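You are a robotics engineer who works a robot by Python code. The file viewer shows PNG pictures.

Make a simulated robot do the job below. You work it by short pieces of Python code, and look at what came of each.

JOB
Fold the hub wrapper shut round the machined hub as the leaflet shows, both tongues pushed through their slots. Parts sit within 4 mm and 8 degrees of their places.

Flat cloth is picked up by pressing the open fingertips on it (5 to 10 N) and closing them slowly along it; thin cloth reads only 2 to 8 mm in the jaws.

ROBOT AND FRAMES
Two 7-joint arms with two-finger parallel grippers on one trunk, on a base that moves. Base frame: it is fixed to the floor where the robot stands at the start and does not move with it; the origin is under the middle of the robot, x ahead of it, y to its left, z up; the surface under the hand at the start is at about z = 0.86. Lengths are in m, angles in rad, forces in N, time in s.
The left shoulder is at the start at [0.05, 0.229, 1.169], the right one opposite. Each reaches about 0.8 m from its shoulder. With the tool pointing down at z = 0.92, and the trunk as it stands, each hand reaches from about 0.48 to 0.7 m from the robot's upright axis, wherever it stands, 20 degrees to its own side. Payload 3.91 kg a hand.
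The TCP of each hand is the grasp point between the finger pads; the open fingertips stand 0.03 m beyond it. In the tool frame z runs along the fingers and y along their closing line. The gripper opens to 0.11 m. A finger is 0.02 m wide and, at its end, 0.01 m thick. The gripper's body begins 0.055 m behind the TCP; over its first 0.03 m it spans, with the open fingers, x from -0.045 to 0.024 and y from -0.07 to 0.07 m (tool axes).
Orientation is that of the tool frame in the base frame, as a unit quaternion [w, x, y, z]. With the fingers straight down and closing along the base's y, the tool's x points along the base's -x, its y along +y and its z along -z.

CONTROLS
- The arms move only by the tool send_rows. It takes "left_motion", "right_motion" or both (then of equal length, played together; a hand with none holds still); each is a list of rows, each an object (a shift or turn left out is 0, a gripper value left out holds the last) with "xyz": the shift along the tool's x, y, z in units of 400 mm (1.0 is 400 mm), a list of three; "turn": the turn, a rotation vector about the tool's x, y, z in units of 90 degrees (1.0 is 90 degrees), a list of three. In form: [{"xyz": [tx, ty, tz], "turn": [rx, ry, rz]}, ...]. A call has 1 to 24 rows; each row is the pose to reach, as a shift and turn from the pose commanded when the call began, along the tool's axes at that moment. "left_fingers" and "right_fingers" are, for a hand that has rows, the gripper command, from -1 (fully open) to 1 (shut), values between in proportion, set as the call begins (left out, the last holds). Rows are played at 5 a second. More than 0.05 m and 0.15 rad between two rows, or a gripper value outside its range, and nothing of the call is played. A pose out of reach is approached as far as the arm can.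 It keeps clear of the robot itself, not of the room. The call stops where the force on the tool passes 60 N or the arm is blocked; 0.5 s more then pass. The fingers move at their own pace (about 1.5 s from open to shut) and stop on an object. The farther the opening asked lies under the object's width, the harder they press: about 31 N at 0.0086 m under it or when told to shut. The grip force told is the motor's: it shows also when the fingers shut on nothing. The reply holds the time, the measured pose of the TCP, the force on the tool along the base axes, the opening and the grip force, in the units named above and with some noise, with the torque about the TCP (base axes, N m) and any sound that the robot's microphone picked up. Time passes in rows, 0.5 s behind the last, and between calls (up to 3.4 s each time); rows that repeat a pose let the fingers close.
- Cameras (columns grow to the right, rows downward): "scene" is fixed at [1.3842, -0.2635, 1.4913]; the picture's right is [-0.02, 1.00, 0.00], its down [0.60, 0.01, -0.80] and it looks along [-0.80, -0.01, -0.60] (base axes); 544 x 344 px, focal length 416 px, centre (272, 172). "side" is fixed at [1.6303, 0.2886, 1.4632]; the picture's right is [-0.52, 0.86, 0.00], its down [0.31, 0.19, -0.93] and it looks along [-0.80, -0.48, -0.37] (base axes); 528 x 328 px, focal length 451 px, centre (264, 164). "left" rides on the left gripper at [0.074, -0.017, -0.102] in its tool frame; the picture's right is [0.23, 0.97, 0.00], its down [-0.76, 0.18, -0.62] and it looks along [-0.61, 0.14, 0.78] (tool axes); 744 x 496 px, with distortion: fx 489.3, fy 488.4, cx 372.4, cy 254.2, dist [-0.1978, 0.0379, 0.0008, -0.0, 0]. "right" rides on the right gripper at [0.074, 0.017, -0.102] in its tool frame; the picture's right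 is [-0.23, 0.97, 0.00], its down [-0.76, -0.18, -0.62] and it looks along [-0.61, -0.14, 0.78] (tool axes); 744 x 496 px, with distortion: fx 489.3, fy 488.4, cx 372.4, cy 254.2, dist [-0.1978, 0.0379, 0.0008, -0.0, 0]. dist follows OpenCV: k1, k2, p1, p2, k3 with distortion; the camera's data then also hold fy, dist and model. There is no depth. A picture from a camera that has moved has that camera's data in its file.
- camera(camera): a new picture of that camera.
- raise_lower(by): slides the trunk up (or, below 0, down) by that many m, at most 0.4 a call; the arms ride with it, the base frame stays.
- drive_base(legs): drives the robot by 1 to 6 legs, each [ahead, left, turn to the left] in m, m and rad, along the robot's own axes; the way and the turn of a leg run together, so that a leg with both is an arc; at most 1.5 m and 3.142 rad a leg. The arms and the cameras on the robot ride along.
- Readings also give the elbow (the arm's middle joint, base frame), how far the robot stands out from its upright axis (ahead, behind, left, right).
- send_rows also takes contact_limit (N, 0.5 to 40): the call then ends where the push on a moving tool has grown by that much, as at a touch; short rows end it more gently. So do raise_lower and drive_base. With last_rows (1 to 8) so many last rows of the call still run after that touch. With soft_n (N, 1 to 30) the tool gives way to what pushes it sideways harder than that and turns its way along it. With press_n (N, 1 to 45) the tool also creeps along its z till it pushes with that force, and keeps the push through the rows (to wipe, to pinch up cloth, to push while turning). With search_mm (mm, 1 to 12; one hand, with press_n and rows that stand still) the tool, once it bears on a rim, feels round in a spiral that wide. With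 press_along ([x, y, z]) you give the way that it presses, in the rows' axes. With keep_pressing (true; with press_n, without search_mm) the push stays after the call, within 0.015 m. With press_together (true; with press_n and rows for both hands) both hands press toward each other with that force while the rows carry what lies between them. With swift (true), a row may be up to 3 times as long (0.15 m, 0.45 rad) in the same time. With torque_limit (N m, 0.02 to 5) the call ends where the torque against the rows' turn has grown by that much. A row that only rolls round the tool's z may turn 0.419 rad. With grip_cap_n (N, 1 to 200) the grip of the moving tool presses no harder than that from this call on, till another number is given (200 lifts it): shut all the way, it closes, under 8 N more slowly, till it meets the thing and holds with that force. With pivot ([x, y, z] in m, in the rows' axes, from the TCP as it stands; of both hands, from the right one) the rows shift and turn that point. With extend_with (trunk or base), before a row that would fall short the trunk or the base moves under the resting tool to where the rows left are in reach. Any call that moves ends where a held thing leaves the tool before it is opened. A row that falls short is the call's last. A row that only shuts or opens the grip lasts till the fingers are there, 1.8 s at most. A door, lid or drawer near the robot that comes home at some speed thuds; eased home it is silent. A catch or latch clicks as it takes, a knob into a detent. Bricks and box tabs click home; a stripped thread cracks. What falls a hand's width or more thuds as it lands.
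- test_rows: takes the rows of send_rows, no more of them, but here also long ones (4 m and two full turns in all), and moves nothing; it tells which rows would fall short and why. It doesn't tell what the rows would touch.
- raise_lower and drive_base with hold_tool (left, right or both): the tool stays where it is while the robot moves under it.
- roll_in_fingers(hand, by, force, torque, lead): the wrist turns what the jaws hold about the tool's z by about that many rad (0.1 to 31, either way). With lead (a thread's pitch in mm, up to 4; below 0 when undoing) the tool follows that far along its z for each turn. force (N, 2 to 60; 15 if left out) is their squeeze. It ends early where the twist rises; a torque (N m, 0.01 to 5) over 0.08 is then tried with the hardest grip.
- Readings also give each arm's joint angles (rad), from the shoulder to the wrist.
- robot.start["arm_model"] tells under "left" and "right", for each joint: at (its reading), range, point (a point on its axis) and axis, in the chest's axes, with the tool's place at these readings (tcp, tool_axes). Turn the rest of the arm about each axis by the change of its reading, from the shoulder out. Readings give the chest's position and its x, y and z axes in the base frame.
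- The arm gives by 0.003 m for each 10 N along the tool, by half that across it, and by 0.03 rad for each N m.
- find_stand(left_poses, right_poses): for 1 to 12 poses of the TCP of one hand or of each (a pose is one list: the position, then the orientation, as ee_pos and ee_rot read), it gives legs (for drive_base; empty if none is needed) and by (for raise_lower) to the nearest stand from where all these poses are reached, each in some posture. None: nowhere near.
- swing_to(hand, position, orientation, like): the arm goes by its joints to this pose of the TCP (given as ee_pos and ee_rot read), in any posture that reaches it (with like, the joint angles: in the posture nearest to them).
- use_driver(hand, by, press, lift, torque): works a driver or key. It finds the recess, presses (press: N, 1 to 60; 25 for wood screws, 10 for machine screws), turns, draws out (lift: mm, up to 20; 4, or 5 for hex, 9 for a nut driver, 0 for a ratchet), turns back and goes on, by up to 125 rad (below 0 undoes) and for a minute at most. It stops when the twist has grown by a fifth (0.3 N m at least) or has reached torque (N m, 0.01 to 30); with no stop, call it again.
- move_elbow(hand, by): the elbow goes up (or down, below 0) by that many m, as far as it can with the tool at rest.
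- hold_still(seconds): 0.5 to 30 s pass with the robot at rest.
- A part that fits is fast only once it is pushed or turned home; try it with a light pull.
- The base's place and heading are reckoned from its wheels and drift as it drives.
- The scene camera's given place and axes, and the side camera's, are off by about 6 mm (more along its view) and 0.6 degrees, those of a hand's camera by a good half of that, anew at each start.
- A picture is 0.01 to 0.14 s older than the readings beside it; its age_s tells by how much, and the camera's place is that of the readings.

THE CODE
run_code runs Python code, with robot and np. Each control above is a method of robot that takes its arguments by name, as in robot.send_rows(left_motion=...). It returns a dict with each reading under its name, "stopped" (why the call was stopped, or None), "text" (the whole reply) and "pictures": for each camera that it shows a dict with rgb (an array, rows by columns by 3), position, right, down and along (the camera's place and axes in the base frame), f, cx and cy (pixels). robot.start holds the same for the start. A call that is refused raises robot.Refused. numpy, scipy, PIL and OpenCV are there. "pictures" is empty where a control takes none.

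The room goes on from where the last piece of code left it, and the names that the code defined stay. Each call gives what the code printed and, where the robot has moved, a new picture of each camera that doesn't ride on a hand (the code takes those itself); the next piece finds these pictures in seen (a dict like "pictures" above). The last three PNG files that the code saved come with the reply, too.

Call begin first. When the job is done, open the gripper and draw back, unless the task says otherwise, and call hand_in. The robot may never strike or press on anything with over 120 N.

Request:
begin()

```text
The code runs in /workdir/runs/start0.
time_s: 0.0
left_ee_pos: [0.4097, -0.0801, 1.1034]
left_ee_rot: [-0.001, -0.001, 1.0, 0.0]
left_force: [0.7, 0.7, 0.0]
left_moment: [-0.01, 0.02, 0.01]
left_finger_gap: 0.11
left_grip_force: 0.0
left_joint angles: [2.089, -0.009, -1.792, 1.414, -1.021, 1.454, -1.808]
left_elbow: [0.3227, 0.2051, 1.3208]
right_ee_pos: [0.2871, -0.3927, 1.1241]
right_ee_rot: [0.0, 0.0, 1.0, -0.001]
right_force: [0.4, -0.1, -0.7]
right_moment: [-0.01, 0.0, 0.0]
right_finger_gap: 0.11
right_grip_force: 0.0
right_joint angles: [0.791, 1.632, -0.272, 2.164, -1.225, 1.969, -2.51]
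right_elbow: [0.0561, -0.5379, 1.1935]
trunk travel left (down, up): [-0.389, 0.114]
robot x, y, heading: [-0.0032, 0.0033, -0.004]
stands out: [0.454, 0.295, 0.295, 0.602]
chest position: [-0.0004, 0.0003, 1.1692]
chest axes: [[1.0, 0.0, 0.0], [0.0, 1.0, 0.0], [0.0, 0.0, 1.0]]
at 0 s; pictures: scene, side
```

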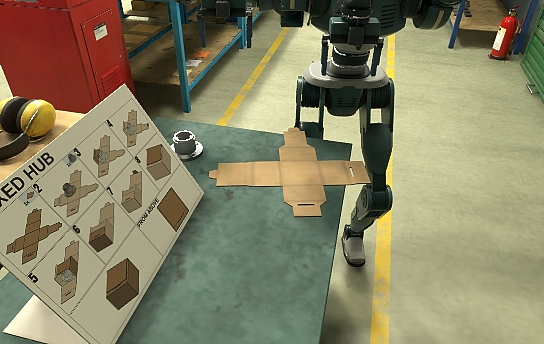

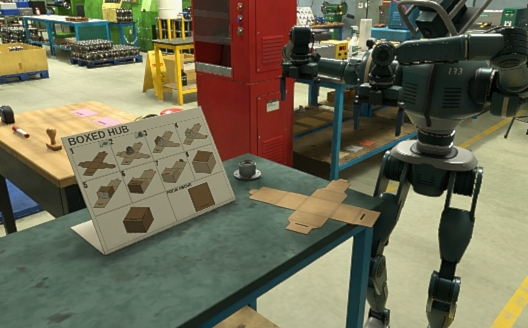

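```python
from PIL import Image
import cv2, json
print(robot.start.keys())
print(robot.start['arm_model'])
def save(im,name,scale=1):
    if isinstance(im,dict): im=im['rgb']
    if scale!=1: im=cv2.resize(im,None,fx=scale,fy=scale,interpolation=cv2.INTER_CUBIC)
    Image.fromarray(im).save(name)
L=robot.camera(camera='left'); R=robot.camera(camera='right')
print(L.keys()); print(L['text'])
print({k:v for k,v in L['pictures']['left'].items() if k!='rgb'})
save(L['pictures']['left'],'l.png');save(R['pictures']['right'],'r.png')
save(robot.start['pictures']['side']['rgb'][90:270,50:400],'s.png',4)
```

```text
dict_keys(['stopped', 'text', 'time_s', 'left_ee_pos', 'left_ee_rot', 'left_force', 'left_moment', 'left_finger_gap', 'left_grip_force', 'left_joint angles', 'left_elbow', 'right_ee_pos', 'right_ee_rot', 'right_force', 'right_moment', 'right_finger_gap', 'right_grip_force', 'right_joint angles', 'right_elbow', 'trunk travel left (down, up)', 'robot x, y, heading', 'stands out', 'chest position', 'chest axes', 'pictures', 'arm_model'])
{'left': {'at': [2.08881, -0.00925, -1.79333, 1.41424, -1.02049, 1.45316, -1.80868], 'range': [[-1.15192, 2.96706], [-0.40143, 2.56563], [-2.56563, 2.56563], [0.03491, 2.51327], [-2.86234, 2.86234], [-2.00713, 2.00713], [-3.00197, 3.00197]], 'point': [[0.05, 0.1646, 0.0], [0.05, 0.229, 0.0], [0.1308, 0.2281, 0.046], [0.3213, 0.2066, 0.1496], [0.3608, 0.1169, 0.1488], [0.4089, -0.08, 0.125], [0.4089, -0.08, 0.07]], 'axis': [[0.0, -1.0, 0.0], [-0.4951, 0.0, 0.8688], [-0.8688, 0.0092, -0.4951], [0.4847, 0.2207, -0.8464], [-0.2356, 0.9648, 0.1166], [0.9715, 0.2372, 0.0003], [-0.0005, 0.0006, 1.0]], 'slides': [False, False, False, False, False, False, False], 'tcp': [0.409, -0.0801, -0.065], 'tool_axes': [[-1.0, -0.0016, -0.0005], [-0.0016,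 1.0, -0.0006], [0.0005, -0.0006, -1.0]]}, 'right': {'at': [0.79011, 1.63136, -0.27227, 2.16403, -1.22522, 1.96786, -2.50978], 'range': [[-1.15192, 2.96706], [-0.40143, 2.56563], [-2.56563, 2.56563], [0.03491, 2.51327], [-2.86234, 2.86234], [-2.00713, 2.00713], [-3.00197, 3.00197]], 'point': [[0.05, -0.1646, 0.0], [0.05, -0.229, 0.0], [0.046, -0.3218, 0.004], [0.054, -0.5388, 0.0231], [0.1345, -0.5032, 0.0665], [0.2863, -0.3922, 0.1454], [0.2863, -0.3921, 0.0904]], 'axis': [[0.0, -1.0, 0.0], [-0.7038, 0.0, -0.7104], [-0.043, -0.9982, 0.0426], [-0.4937, 0.0583, 0.8677], [0.7443, 0.5445, 0.3868], [-0.5905, 0.8071, 0.0002], [0.0, 0.0002, -1.0]], 'slides': [False, False, False, False, False, False, False], 'tcp': [0.2863, -0.3921, -0.0446], 'tool_axes': [[-1.0, 0.0001, 0.0], [0.0001, 1.0, 0.0002], [0.0, 0.0002, -1.0]]}}
dict_keys(['stopped', 'text', 'taken', 'pictures'])
taken
{'position': array([ 0.3355, -0.098 ,  1.2053]), 'right': array([-2.272e-01,  9.738e-01, -4.000e-04]), 'down': array([0.7617, 0.1781, 0.623 ]), 'along': array([ 0.6068,  0.1413, -0.7823]), 'f': 489.3, 'cx': 372.4, 'cy': 254.2, 'fy': 488.4, 'dist': array([-0.1978,  0.0379,  0.0008, -0.    ,  0.    ]), 'model': 'radial', 'age_s': 0.021}
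at 0 s; pictures: l.png, r.png, s.png
```

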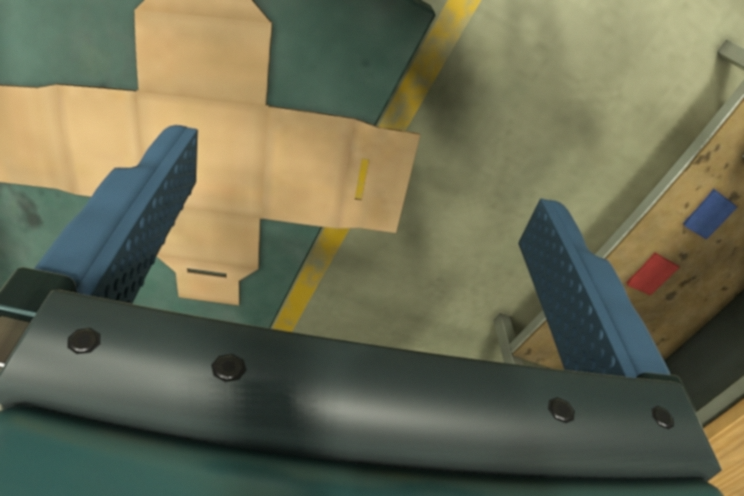

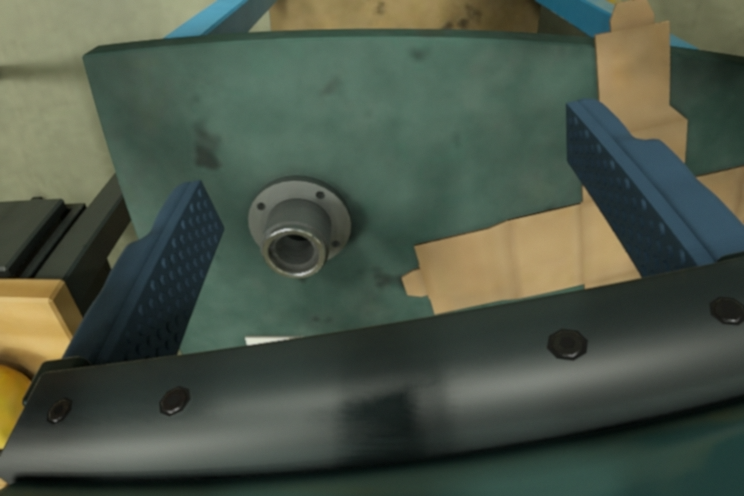

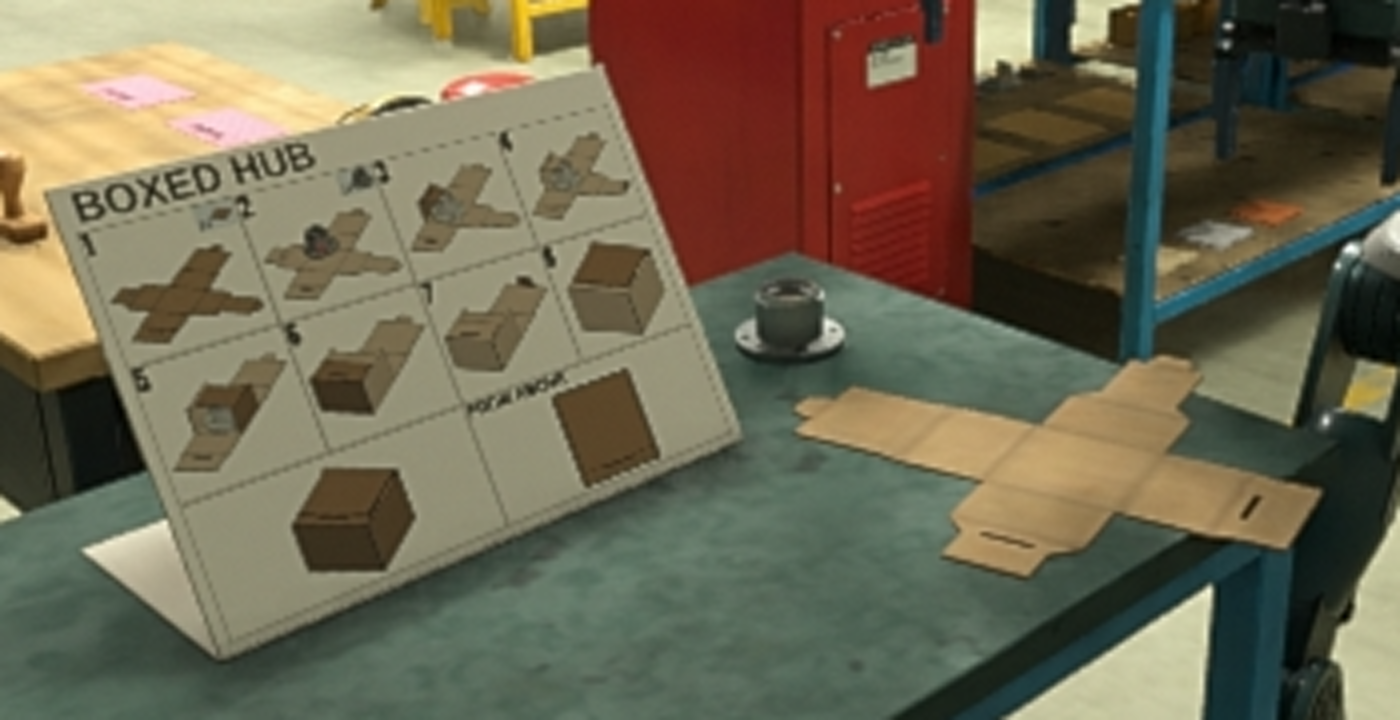

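```python
from scipy.spatial.transform import Rotation as Rot, Slerp
np.set_printoptions(precision=4,suppress=True,linewidth=160)
def q2R(q): return Rot.from_quat([q[1],q[2],q[3],q[0]]).as_matrix()
def R2q(R):
    q=Rot.from_matrix(R).as_quat(); return [float(q[3]),float(q[0]),float(q[1]),float(q[2])]
def Kd(c):
    K=np.array([[c['f'],0,c['cx']],[0,c.get('fy',c['f']),c['cy']],[0,0,1.]])
    d=np.array(c['dist'],float) if 'dist' in c and c['dist'] is not None else np.zeros(5)
    return K,d
def camR(c):
    M=np.array([c['right'],c['down'],c['along']],float).T
    U,S,V=np.linalg.svd(M); return U@V
def ray(c,u,v):
    K,d=Kd(c)
    p=cv2.undistortPointsIter(np.array([[[u,v]]],float),K,d,None,None,(3,50,1e-9))[0,0]
    r=camR(c)@np.array([p[0],p[1],1.]); return np.array(c['position'],float), r/np.linalg.norm(r)
def onz(c,u,v,z):
    o,r=ray(c,u,v); return o+r*(z-o[2])/r[2]
def proj(c,P):
    K,d=Kd(c); P=np.atleast_2d(np.array(P,float))
    Q=(P-np.array(c['position']))@camR(c)
    return cv2.projectPoints(Q.reshape(-1,1,3),np.zeros(3),np.zeros(3),K,d)[0].reshape(-1,2)
def tri(obs):
    A=np.zeros((3,3));b=np.zeros(3)
    for c,u,v in obs:
        o,r=ray(c,u,v); M=np.eye(3)-np.outer(r,r); A+=M; b+=M@o
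    P=np.linalg.solve(A,b)
    return P,[np.round(proj(c,P)[0]-[u,v],1) for c,u,v in obs]
sc=robot.start['pictures']['scene']; sd=robot.start['pictures']['side']
L0=L['pictures']['left'];R0=R['pictures']['right']
save(sc['rgb'][75:344,0:215],'a.png',4)
save(sc['rgb'][110:230,160:400],'b.png',5)
print('hub',onz(sc,185,150,0.865),onz(R0,300,218,0.865),onz(sd,247,174,0.865))
for n,p in dict(t=(209,174),slotr=(366,172),front=(307,216),back=(292,128)).items(): print(n,onz(sc,*p,0.86))
print('leaflet',onz(sc,205,193,0.86),onz(sd,235,199,0.86),onz(sd,105,254,0.86))
print(tri([(sc,125,85),(sd,200,106)]))
print(tri([(sc,205,193),(sd,235,199)]))
```

```text
hub [ 0.4466 -0.5148  0.865 ] [ 0.4367 -0.4929  0.865 ] [ 0.4398 -0.5006  0.865 ]
t [ 0.547  -0.4362  0.86  ]
slotr [ 0.5321 -0.0386  0.86  ]
front [ 0.6986 -0.1968  0.86  ]
back [ 0.3168 -0.2217  0.86  ]
leaflet [ 0.6222 -0.4353  0.86  ] [ 0.6142 -0.4303  0.86  ] [ 1.0284 -0.5268  0.86  ]
(array([ 0.5712, -0.5864,  1.117 ]), [array([ 0.5, -2. ]), array([-0.7,  1.2])])
(array([ 0.6091, -0.4367,  0.8533]), [array([ 0.5, -1.3]), array([-0.7,  0.9])])
at 0 s; pictures: a.png, b.png
```

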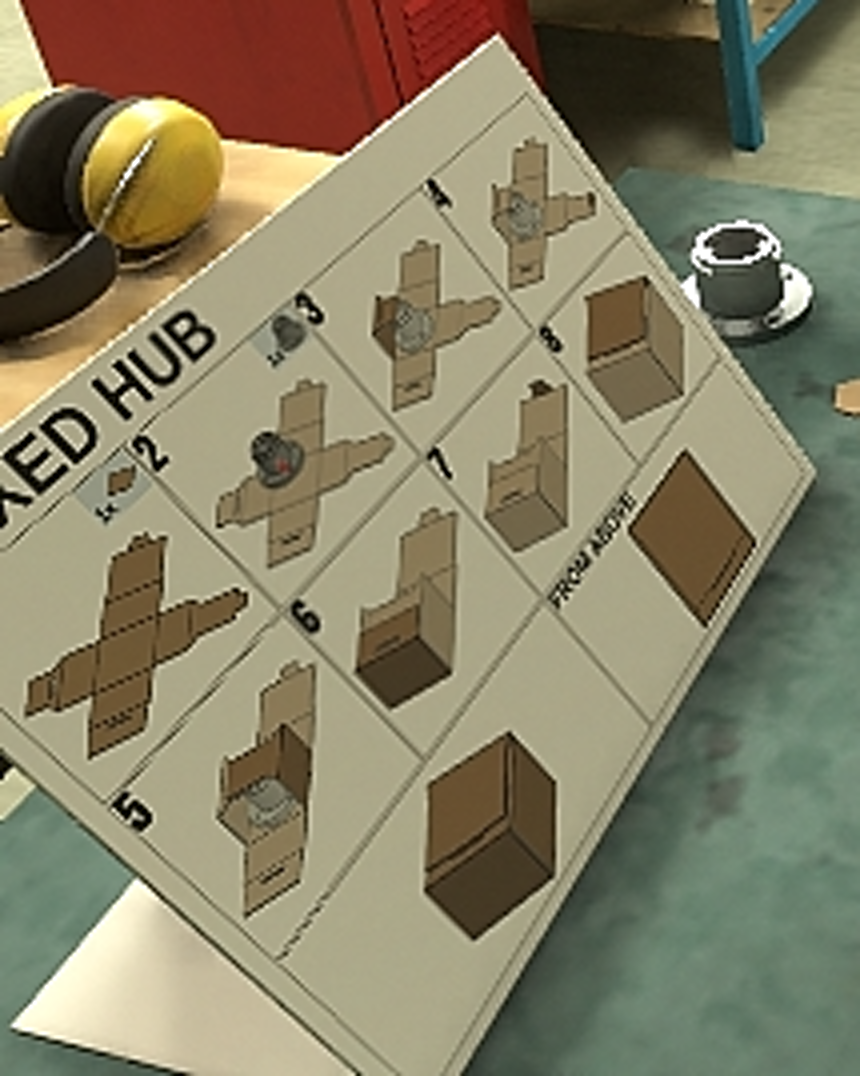

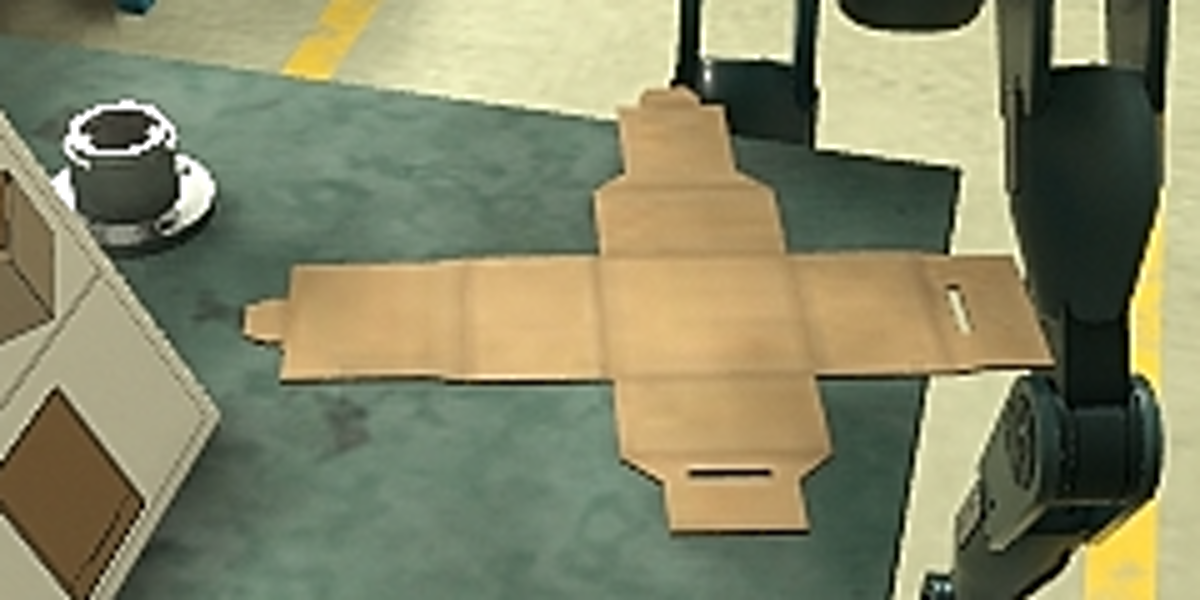

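```python
ST={'last':robot.start}
CMD={}
def meas(h,r=None):
    r=r or ST['last']; return np.array(r[h+'_ee_pos'],float), q2R(r[h+'_ee_rot'])
def sync(h=None):
    for k in ([h] if h else ['left','right']): CMD[k]=meas(k)
sync()
def brief(r,hs=('left','right')):
    s='t=%.1f stopped=%s'%(r['time_s'],r['stopped'])
    for h in hs:
        s+='\n  %s p=%s F=%s M=%s gap=%.4f g=%.1f'%(h,np.array(r[h+'_ee_pos']),np.array(r[h+'_force']),np.array(r[h+'_moment']),r[h+'_finger_gap'],r[h+'_grip_force'])
    for k in r:
        if 'sound' in k or 'heard' in k: s+='\n  %s: %s'%(k,r[k])
    print(s)
def mkrows(h,poses):
    p0,R0=CMD[h]; rows=[]
    for p,R in poses:
        rows.append({'xyz':[float(x) for x in (R0.T@(np.array(p)-p0))/0.4],'turn':[float(x) for x in Rot.from_matrix(R0.T@R).as_rotvec()/(np.pi/2)]})
    return rows
def interp(a,b,step=0.03,astep=0.12,n=None):
    p0,R0=a;p1,R1=b; p1=np.array(p1,float)
    rv=Rot.from_matrix(R0.T@R1).as_rotvec()
    if n is None: n=max(1,int(np.ceil(max(np.linalg.norm(p1-p0)/step,np.linalg.norm(rv)/astep))))
    return [(p0+(p1-p0)*i/n,R0@Rot.from_rotvec(rv*i/n).as_matrix()) for i in range(1,n+1)]
def play(paths,fingers=None,quiet=False,**kw):
    # paths: dict hand-> list of poses
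    n=max(len(v) for v in paths.values())
    paths={h:list(v)+[v[-1]]*(n-len(v)) for h,v in paths.items()}
    for i in range(0,n,24):
        a=dict(kw)
        for h,v in paths.items():
            a[h+'_motion']=mkrows(h,v[i:i+24])
            if fingers and h in fingers and fingers[h] is not None: a[h+'_fingers']=float(fingers[h])
        r=robot.send_rows(**a); ST['last']=r
        for h,v in paths.items():
            CMD[h]=(np.array(v[i:i+24][-1][0],float),v[i:i+24][-1][1])
        if r['stopped']:
            for h in paths: sync(h)
            break
    if not quiet: brief(r,list(paths))
    for h in paths:
        p,Rm=meas(h); e=np.linalg.norm(p-CMD[h][0]); ea=np.linalg.norm(Rot.from_matrix(Rm.T@CMD[h][1]).as_rotvec())
        if e>0.004 or ea>0.04: print('  !! %s off by %.4f m %.3f rad'%(h,e,ea),p-CMD[h][0])
    return r
def goto(h,p=None,R=None,g=None,step=0.03,astep=0.12,hold=0,**kw):
    p=CMD[h][0] if p is None else np.array(p,float); R=CMD[h][1] if R is None else R
    path=interp(CMD[h],(p,R),step,astep); path+= [path[-1]]*hold
    return play({h:path},{h:g},**kw)
def test(h,poses):
    r=robot.test_rows(**{h+'_motion':mkrows(h,poses)}); print(r['text']); return r
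def gap2g(w): return 1-2*w/0.11
def frame(z,y):
    z=np.array(z,float);z/=np.linalg.norm(z); y=np.array(y,float); y-=z*(y@z); y/=np.linalg.norm(y)
    return np.array([np.cross(y,z),y,z]).T
def framex(z,x):
    z=np.array(z,float);z/=np.linalg.norm(z); x=np.array(x,float); x-=z*(x@z); x/=np.linalg.norm(x)
    return np.array([x,np.cross(z,x),z]).T
def Rz(d): return Rot.from_euler('z',d,degrees=True).as_matrix()
def Rax(ax,d): ax=np.array(ax,float); return Rot.from_rotvec(ax/np.linalg.norm(ax)*np.radians(d)).as_matrix()
RD=frame([0,0,-1],[0,1,0])
def cam(n,name=None,scale=1):
    c=robot.camera(camera=n)['pictures'][n]
    if name: save(c,name,scale)
    return c
# leaflet view
Rv=framex([0.25,-0.45,-0.8],[-0.4,0.9,0]) 
print(Rv, Rv@np.array([-0.47,0.1,0.88]))
test('left',[(np.array([0.62,-0.25,1.10]),Rv)])
test('right',[(np.array([0.62,-0.25,1.10]),Rv)])
```

```text
[[-0.314   0.9123  0.2628]
 [ 0.7822  0.4055 -0.473 ]
 [-0.5381  0.057  -0.8409]] [ 0.4701 -0.7434 -0.4814]
left hand would fall short: row 1 (row 1: joint 2, 7 at its end (1 is at the shoulder); short by 0.079 m and 0.367 rad; no clear posture reaches the last pose from here; it does with the base 0.071 m ahead and -0.071 to the left; with extend_with the robot looks for a place from which the rows are in reach)
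every row is in reach
at 0 s; pictures: scene, side
```

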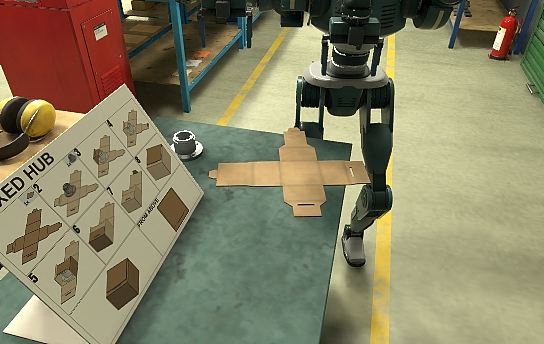

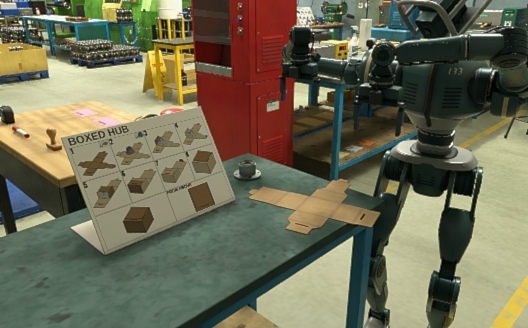

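```python
goto('left',[0.42,0.08,1.11])
goto('right',[0.50,-0.30,1.13],RD)
goto('right',[0.64,-0.27,1.10],Rv)
c=cam('right'); lf1=c
save(np.ascontiguousarray(c['rgb'][::-1,::-1]),'a.png',2)
```

```text
t=1.7 stopped=None
  left p=[0.4199 0.0807 1.1108] F=[ 0.5 -0.1  0.3] M=[ 0.02 -0.01  0.  ] gap=0.1100 g=0.1
t=4.5 stopped=None
  right p=[ 0.4985 -0.2991  1.1307] F=[-0.3  0.1  0.1] M=[ 0.01 -0.03 -0.01] gap=0.1100 g=0.1
t=6.7 stopped=None
  right p=[ 0.6    -0.2786  1.1096] F=[0.8 0.7 0.1] M=[-0.01 -0.01 -0.02] gap=0.1100 g=0.0
  !! right off by 0.0420 m 0.348 rad [-0.04   -0.0086  0.0096]
at 7 s; pictures: scene, side, a.png
```

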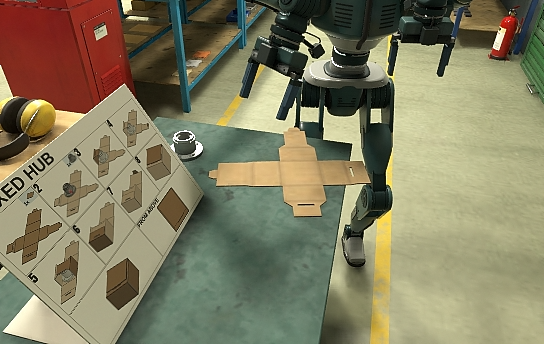

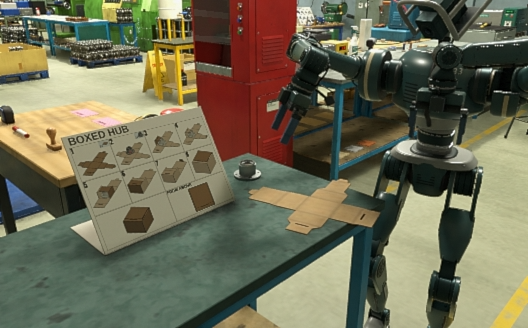

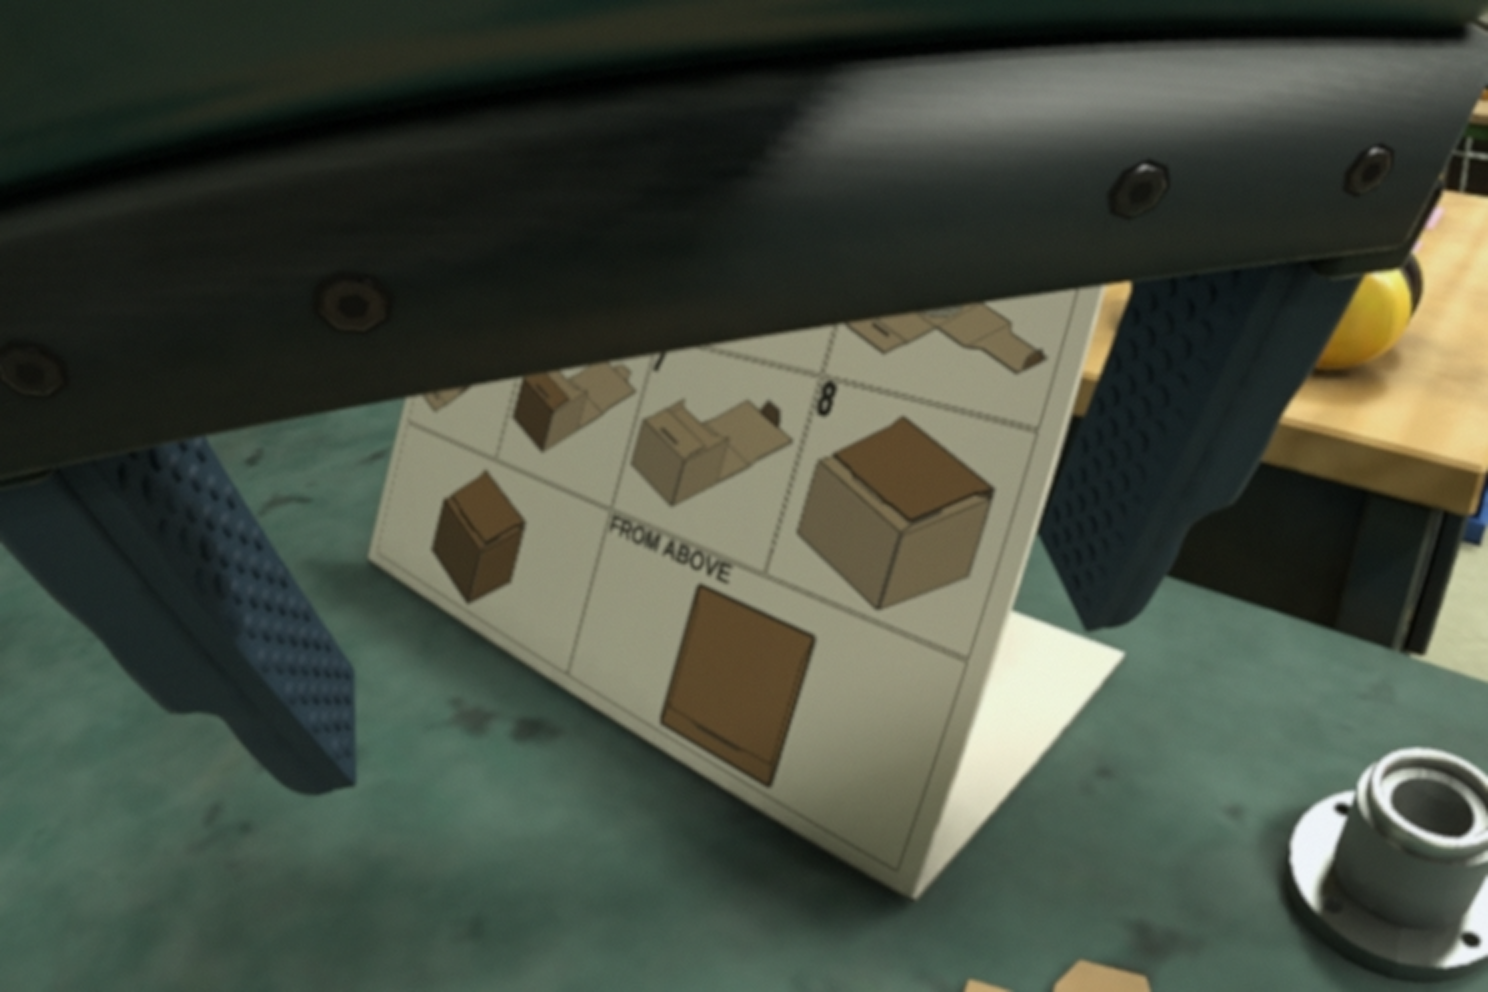

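```python
print(ST['last']['text'])
```

```text
time_s: 6.7
left_ee_pos: [0.4197, 0.0807, 1.1109]
left_ee_rot: [0.0, -0.001, 1.0, 0.0]
left_force: [-0.1, -0.2, 0.1]
left_moment: [0.02, 0.04, -0.01]
left_finger_gap: 0.11
left_grip_force: 0.0
left_joint angles: [2.143, 0.469, -1.857, 1.761, -1.075, 1.477, -1.946]
left_elbow: [0.291, 0.353, 1.3206]
right_ee_pos: [0.6, -0.2786, 1.1096]
right_ee_rot: [0.189, 0.399, 0.892, -0.098]
right_force: [0.8, 0.7, 0.1]
right_moment: [-0.01, -0.01, -0.02]
right_finger_gap: 0.11
right_grip_force: 0.0
right_joint angles: [-1.147, 2.566, 1.223, 1.279, -1.63, 1.559, -1.656]
right_elbow: [0.2971, -0.3807, 1.2754]
right hand out of reach, approached as far as the arm can: row 9 (row 9: joint 1, 2 at its end (1 is at the shoulder); short by 0.015 m and 0.122 rad)
right joints allow a turn about the tool's z of: [4.538, -1.222]
trunk travel left (down, up): [-0.389, 0.114]
robot x, y, heading: [-0.0032, 0.0033, -0.004]
stands out: [0.662, 0.295, 0.416, 0.453]
chest position: [-0.0002, 0.0004, 1.1698]
chest axes: [[1.0, 0.0, 0.0003], [0.0, 1.0, -0.0001], [-0.0003, 0.0001, 1.0]]
at 7 s; pictures: none, as the robot has not moved
```

```python
from scipy.optimize import least_squares
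AM=robot.start['arm_model']
def chest(r=None):
    r=r or ST['last']; return np.array(r['chest position']),np.array(r['chest axes']).T
def fk(h,q,ch=None,allp=False):
    m=AM[h]; R=np.eye(3);t=np.zeros(3); pts=[]
    for i in range(7):
        a=np.array(m['axis'][i]);a=a/np.linalg.norm(a);p=np.array(m['point'][i])
        pts.append(R@p+t)
        Ri=Rot.from_rotvec(a*(q[i]-m['at'][i])).as_matrix()
        t=R@(p-Ri@p)+t; R=R@Ri
    cp,cR=ch or chest()
    P=cR@(R@np.array(m['tcp'])+t)+cp; RR=cR@R@np.array(m['tool_axes']).T
    if allp: return P,RR,[cR@x+cp for x in pts]
    return P,RR
for h in ('left','right'):
    P,RR=fk(h,ST['last'][h+'_joint angles']); p,Rm=meas(h); print(P-p,Rot.from_matrix(RR.T@Rm).as_rotvec())
def ik(h,p,R,q0,ch=None,w=0.003,marg=0.08):
    rg=np.array(AM[h]['range']); lo=rg[:,0]+marg;hi=rg[:,1]-marg
    q0=np.clip(q0,lo+1e-4,hi-1e-4)
    def f(q):
        P,RR=fk(h,q,ch); return np.r_[(P-p)*5,Rot.from_matrix(RR.T@R).as_rotvec(),w*(q-q0)]
    s=least_squares(f,q0,bounds=(lo,hi),max_nfev=60); e=f(s.x)
    return s.x,np.linalg.norm(e[:3])/5,np.linalg.norm(e[3:6])
def iks(h,p,R,n=12,ch=None,seed=0):
    rg=np.array(AM[h]['range']); rs=np.random.RandomState(seed); out=[]
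    for i in range(n):
        q0=np.array(ST['last'][h+'_joint angles']) if i==0 else rs.uniform(rg[:,0]*0.7+rg[:,1]*0.3,rg[:,0]*0.3+rg[:,1]*0.7)
        q,e,ea=ik(h,np.array(p),R,q0,ch)
        if e<0.002 and ea<0.02: out.append((min((q-rg[:,0]).min(),(rg[:,1]-q).min()),q,fk(h,q,ch,True)[2][3]))
    return sorted(out,key=lambda x:-x[0])
_play=play
def play(paths,fingers=None,quiet=False,**kw):
    n=max(len(v) for v in paths.values())
    paths={h:list(v)+[v[-1]]*(n-len(v)) for h,v in paths.items()}
    for i in range(0,n,24):
        a=dict(kw)
        for h,v in paths.items():
            a[h+'_motion']=mkrows(h,v[i:i+24])
            if fingers and h in fingers and fingers[h] is not None: a[h+'_fingers']=float(fingers[h])
        r=robot.send_rows(**a); ST['last']=r
        for h,v in paths.items():
            CMD[h]=(np.array(v[i:i+24][-1][0],float),v[i:i+24][-1][1])
        extra=[l for l in r['text'].split('\n') if not l.startswith(('time_s','left_','right_','trunk travel','robot x','stands out','chest ','right joints allow','left joints allow'))]
        if extra: print('  TXT:',' | '.join(extra))
        short='out of reach' in r['text']
        if r['stopped'] or short:
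            for h in paths: sync(h)
            r['bad']=True
            break
    if not quiet: brief(r,list(paths))
    for h in paths:
        p,Rm=meas(h); e=np.linalg.norm(p-CMD[h][0]); ea=np.linalg.norm(Rot.from_matrix(Rm.T@CMD[h][1]).as_rotvec())
        if e>0.004 or ea>0.04: print('  !! %s off by %.4f m %.3f rad'%(h,e,ea),p-CMD[h][0])
    return r
sync('right')
Rv2=framex([0.35,-0.65,-0.68],[-0.4,0.9,0])
for s in iks('right',[0.68,-0.29,1.10],Rv2): print(s)
```

```text
[-0.0004 -0.0004  0.0001] [ 0.0002  0.0004 -0.0005]
[-0.0002  0.0004  0.0005] [ 0.0025 -0.0017 -0.0012]
(np.float64(0.31918676503139576), array([ 1.6534,  0.3176, -1.5197,  0.8676, -2.3923,  1.6879, -1.5004]), array([ 0.3494, -0.3065,  1.1958]))
(np.float64(0.2941930633792657), array([ 1.246 , -0.1072, -0.0259,  0.8671, -0.7652, -1.6828,  1.0328]), array([ 0.3483, -0.1949,  1.0905]))
(np.float64(0.2894336938962401), array([ 1.2503, -0.0553, -0.1405,  0.8671, -0.6457, -1.7177,  1.0741]), array([ 0.3497, -0.2087,  1.0912]))
(np.float64(0.25105064304109614), array([ 1.2653,  0.0125, -0.2933,  0.8671, -0.4834, -1.7561,  1.1355]), array([ 0.3513, -0.2267,  1.0949]))
(np.float64(0.24626789826839324), array([ 1.2684,  0.0223, -0.3159,  0.8671, -0.4592, -1.7609,  1.1451]), array([ 0.3515, -0.2293,  1.0957]))
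(np.float64(0.2436453227935107), array([ 1.2701,  0.0277, -0.3285,  0.867 , -0.4458, -1.7635,  1.1505]), array([ 0.3516, -0.2308,  1.0961]))
(np.float64(0.22413410498702846), array([ 1.4728,  0.2678, -1.0676,  0.867 ,  0.3254, -1.783 ,  1.4795]), array([ 0.3529, -0.2938,  1.1498]))
(np.float64(0.21889369189661526), array([ 1.2503, -0.1825,  0.1412,  0.8671, -0.9348, -1.6243,  0.9812]), array([ 0.3459, -0.1751,  1.0925]))
(np.float64(0.2099944610918889), array([ 1.3145,  0.1207, -0.5593,  0.867 , -0.1983, -1.7971,  1.2536]), array([ 0.3531, -0.2554,  1.1079]))
(np.float64(0.2019893652564113), array([ 1.3543,  0.174 , -0.7116,  0.8671, -0.037 , -1.8051,  1.3235]), array([ 0.3535, -0.2695,  1.1186]))
(np.float64(0.17566812235767035), array([ 1.2588, -0.2258,  0.24  ,  0.8671, -1.032 , -1.5864,  0.956 ]), array([ 0.3444, -0.1638,  1.0953]))
at 7 s; pictures: none, as the robot has not moved
```

```python
def jq(h): return np.array(ST['last'][h+'_joint angles'])
def swing(h,p,R,like=None):
    a=dict(hand=h,position=[float(x) for x in p],orientation=R2q(R))
    if like is not None: a['like']=[float(x) for x in like]
    r=robot.swing_to(**a); ST['last']=r; CMD[h]=(np.array(p,float),R); brief(r,[h]); print('  q',jq(h))
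    pm,Rm=meas(h)
    if np.linalg.norm(pm-p)>0.004 or r['stopped']: print(r['text']); sync(h)
    return r
qg=np.array([ 1.6534,  0.3176, -1.5197,  0.8676, -2.3923,  1.6879, -1.5004])
for s in np.linspace(0,1,9):
    P,RR,pts=fk('right',jq('right')*(1-s)+qg*s,None,True); print(P,pts[3])
```

```text
[ 0.5998 -0.2782  1.1101] [ 0.299  -0.3816  1.2748]
[ 0.5462 -0.5083  1.1987] [ 0.2122 -0.4528  1.3108]
[ 0.4219 -0.6783  1.1964] [ 0.1255 -0.5057  1.2882]
[ 0.3218 -0.7544  1.095 ] [ 0.0742 -0.5345  1.2185]
[ 0.3102 -0.7351  0.9577] [ 0.0796 -0.5357  1.1334]
[ 0.3859 -0.646   0.8635] [ 0.1393 -0.5092  1.071 ]
[ 0.5034 -0.5244  0.8572] [ 0.228  -0.4581  1.0598]
[ 0.6133 -0.4015  0.9419] [ 0.3089 -0.3881  1.1069]
[ 0.68 -0.29  1.1 ] [ 0.3494 -0.3065  1.1958]
at 7 s; pictures: none, as the robot has not moved
```

```python
goto('right',[0.50,-0.30,1.13],RD)
goto('right',[0.30,-0.39,1.125],RD)
print(jq('right'))
for s in iks('right',[0.36,-0.33,1.12],RD): print(s)
```

```text
t=8.6 stopped=None
  right p=[ 0.4995 -0.301   1.1297] F=[-0.2  0.1  0.1] M=[0.03 0.02 0.01] gap=0.1100 g=0.1
t=10.7 stopped=None
  right p=[ 0.3    -0.392   1.1232] F=[ 0.6  0.4 -0.3] M=[-0.03  0.01 -0.01] gap=0.1100 g=0.1
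[-0.487  1.588  1.     2.131 -1.264  1.984 -2.505]
(np.float64(0.33264268687183085), array([-0.1549,  2.233 ,  0.2883,  2.037 ,  2.2   , -1.3619,  0.5493]), array([ 0.0992, -0.4706,  1.3607]))
(np.float64(0.2881718563172906), array([-0.6474,  1.9067,  0.989 ,  2.0371, -1.1888,  1.719 , -2.3967]), array([ 0.1301, -0.5168,  1.2583]))
(np.float64(0.08000039126480663), array([ 1.8053,  1.2757, -1.3558,  2.0368,  1.8421, -1.9271,  0.8179]), array([ 0.155 , -0.5206,  1.2003]))
(np.float64(0.08000002319443222), array([ 1.8053,  1.276 , -1.3559,  2.0369, -1.2995,  1.9271, -2.324 ]), array([ 0.1549, -0.5206,  1.2003]))
(np.float64(0.0800000001016048), array([ 1.8052,  1.2757, -1.3557,  2.0369,  1.8421, -1.9271,  0.818 ]), array([ 0.155 , -0.5206,  1.2003]))
(np.float64(0.08000000000504781), array([ 1.8052,  1.2757, -1.3557,  2.0369,  1.8421, -1.9271,  0.8179]), array([ 0.155 , -0.5206,  1.2003]))
(np.float64(0.08000000000466834), array([ 1.8053,  1.2757, -1.3557,  2.0369,  1.8421, -1.9271,  0.818 ]), array([ 0.155 , -0.5206,  1.2003]))
(np.float64(0.08000000000026142), array([ 1.8052,  1.2757, -1.3557,  2.0369,  1.8421, -1.9271,  0.818 ]), array([ 0.155 , -0.5206,  1.2003]))
(np.float64(0.08000000000008112), array([ 1.8052,  1.2757, -1.3557,  2.0369,  1.8421, -1.9271,  0.8179]), array([ 0.155 , -0.5206,  1.2003]))
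(np.float64(0.0800000000000003), array([ 1.8052,  1.2757, -1.3557,  2.0369,  1.8421, -1.9271,  0.818 ]), array([ 0.155 , -0.5206,  1.2003]))
at 11 s; pictures: scene, side
```

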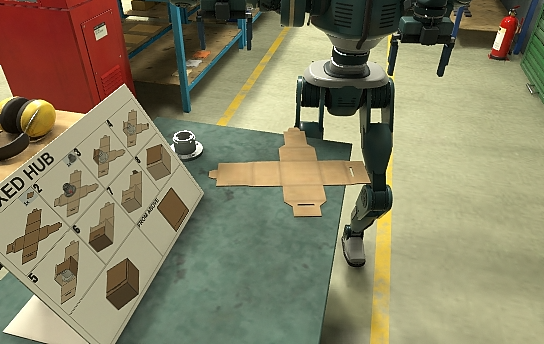

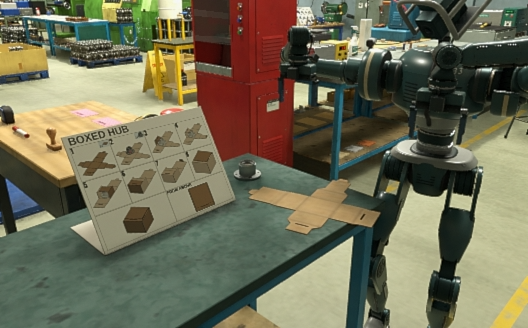

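```python
pt=np.array([0.42,-0.33,1.12])
qg,e,ea=ik('right',pt,RD,np.array([2.1,0.8,-1.8,1.8,-1.1,1.6,-2.2])); print(qg,e,ea)
for s in np.linspace(0,1,7):
    P,RR,pts=fk('right',jq('right')*(1-s)+qg*s,None,True); print(P,pts[3])
```

```text
[ 2.157   1.1218 -1.8553  1.8125 -1.2698  1.7516 -2.4594] 6.24754569332611e-07 2.6154197953007762e-06
[ 0.3004 -0.3919  1.1231] [ 0.0701 -0.5393  1.1854]
[ 0.3096 -0.3957  1.1054] [ 0.067  -0.5397  1.1613]
[ 0.3296 -0.3813  1.0889] [ 0.0846 -0.5368  1.14  ]
[ 0.3561 -0.3539  1.0811] [ 0.1176 -0.5307  1.1344]
[ 0.3824 -0.326   1.0841] [ 0.1539 -0.5218  1.1523]
[ 0.4043 -0.3133  1.0966] [ 0.1789 -0.5114  1.1936]
[ 0.42 -0.33  1.12] [ 0.1797 -0.5006  1.2502]
at 11 s; pictures: none, as the robot has not moved
```

```python
swing('right',pt,RD,qg)
goto('right',[0.55,-0.27,1.12],RD)
goto('right',[0.68,-0.29,1.10],Rv2); print(jq('right'))
c=cam('right'); lf2=c
save(np.ascontiguousarray(c['rgb'][::-1,::-1]),'a.png',2)
```

```text
t=16.2 stopped=None
  right p=[ 0.42   -0.3298  1.1199] F=[-0.2 -0.2 -0.6] M=[0.02 0.   0.02] gap=0.1100 g=0.1
  q [ 2.059  1.131 -1.735  1.808 -1.299  1.796 -2.452]
t=17.6 stopped=None
  right p=[ 0.5511 -0.2682  1.1202] F=[ 0.6 -0.1 -0.7] M=[-0.02 -0.02  0.  ] gap=0.1100 g=0.1
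t=20.4 stopped=None
  right p=[ 0.6786 -0.2899  1.0991] F=[-0.2  0.6 -0.2] M=[-0.02 -0.03 -0.04] gap=0.1100 g=0.0
[ 1.864  0.276 -2.039  0.874 -1.936  1.515 -1.379]
at 20 s; pictures: scene, side, a.png
```

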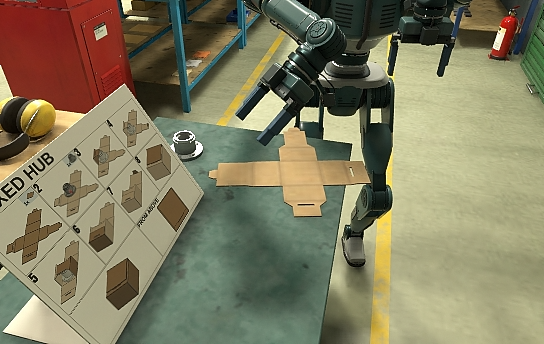

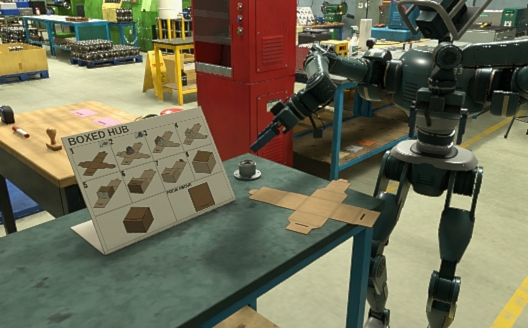

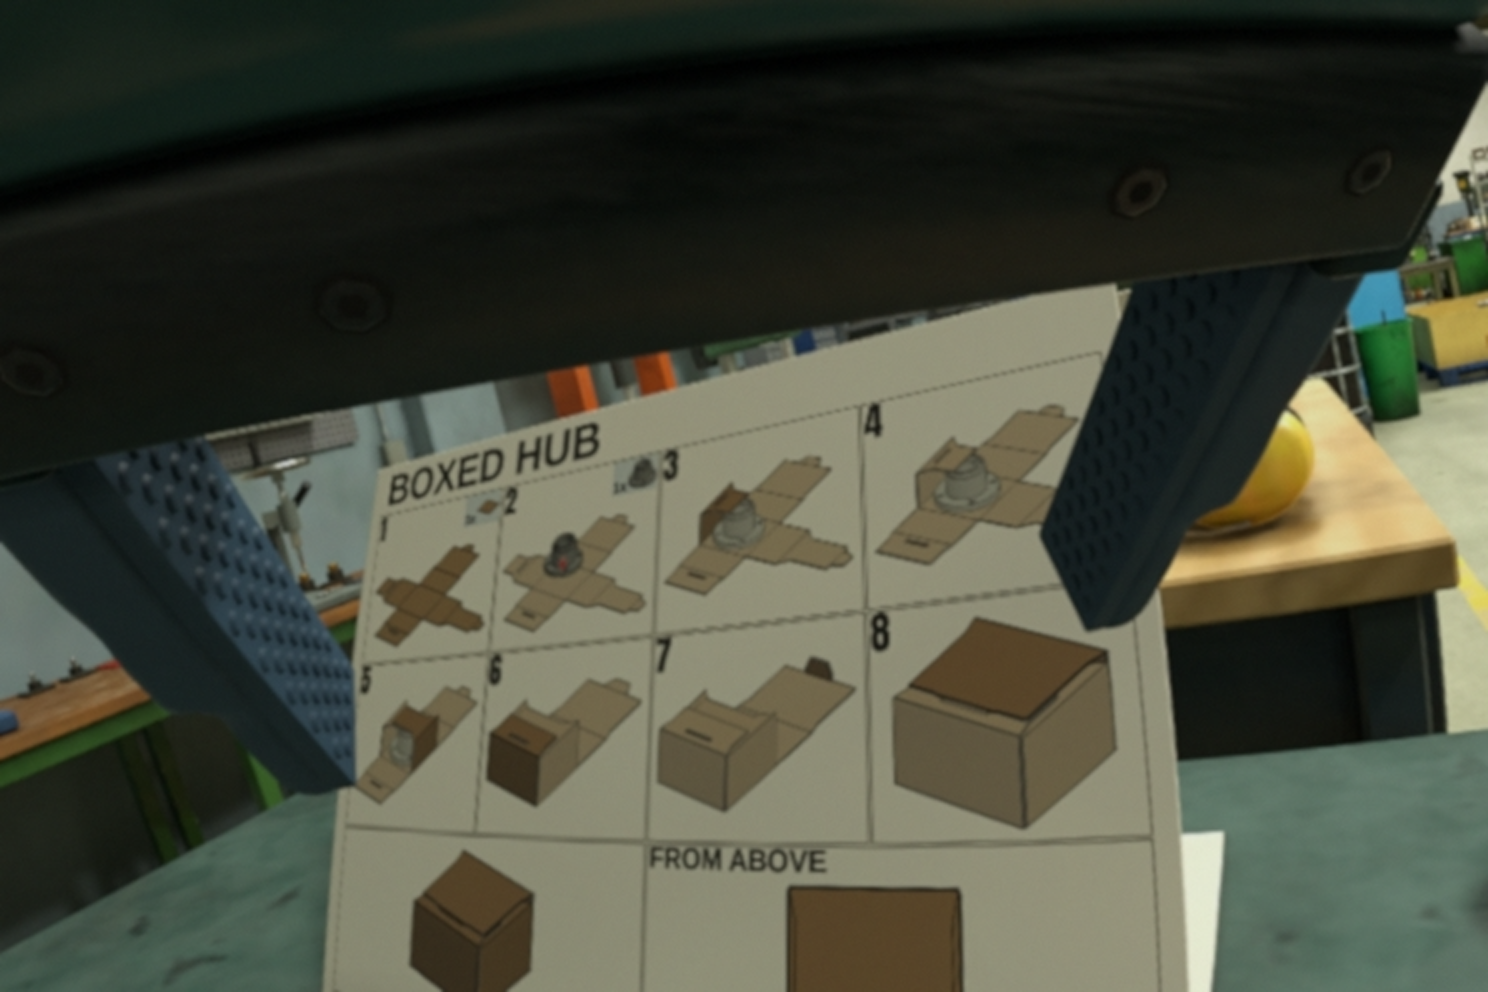

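```python
Rv3=framex([0.22,-0.66,-0.72],[-0.3,0.9,0])
test('right',[(np.array([0.69,-0.42,1.07]),Rv3)])
goto('right',[0.69,-0.42,1.07],Rv3); print(jq('right'))
c=cam('right'); lf3=c
save(np.ascontiguousarray(c['rgb'][::-1,::-1]),'a.png',2)
goto('right',[0.75,-0.42,1.06],Rz(12)@Rv3); print(jq('right'))
c=cam('right'); lf4=c
save(np.ascontiguousarray(c['rgb'][::-1,::-1]),'b.png',2)
```

```text
every row is in reach
t=21.9 stopped=None
  right p=[ 0.6894 -0.42    1.0703] F=[-0.2 -0.1 -0.9] M=[-0.01  0.01  0.  ] gap=0.1100 g=0.1
[ 1.738  0.323 -2.039  0.483 -1.895  1.393 -1.693]
  TXT: right hand out of reach, approached as far as the arm can: row 1 (row 1: the arm is stretched; short by 0.005 m and 0.017 rad)
t=22.6 stopped=None
  right p=[ 0.7036 -0.42    1.0683] F=[-1.  -0.1  0.6] M=[0.01 0.02 0.01] gap=0.1100 g=0.0
[ 1.662  0.18  -2.007  0.154 -1.862  1.306 -1.894]
at 23 s; pictures: scene, side, a.png, b.png
```

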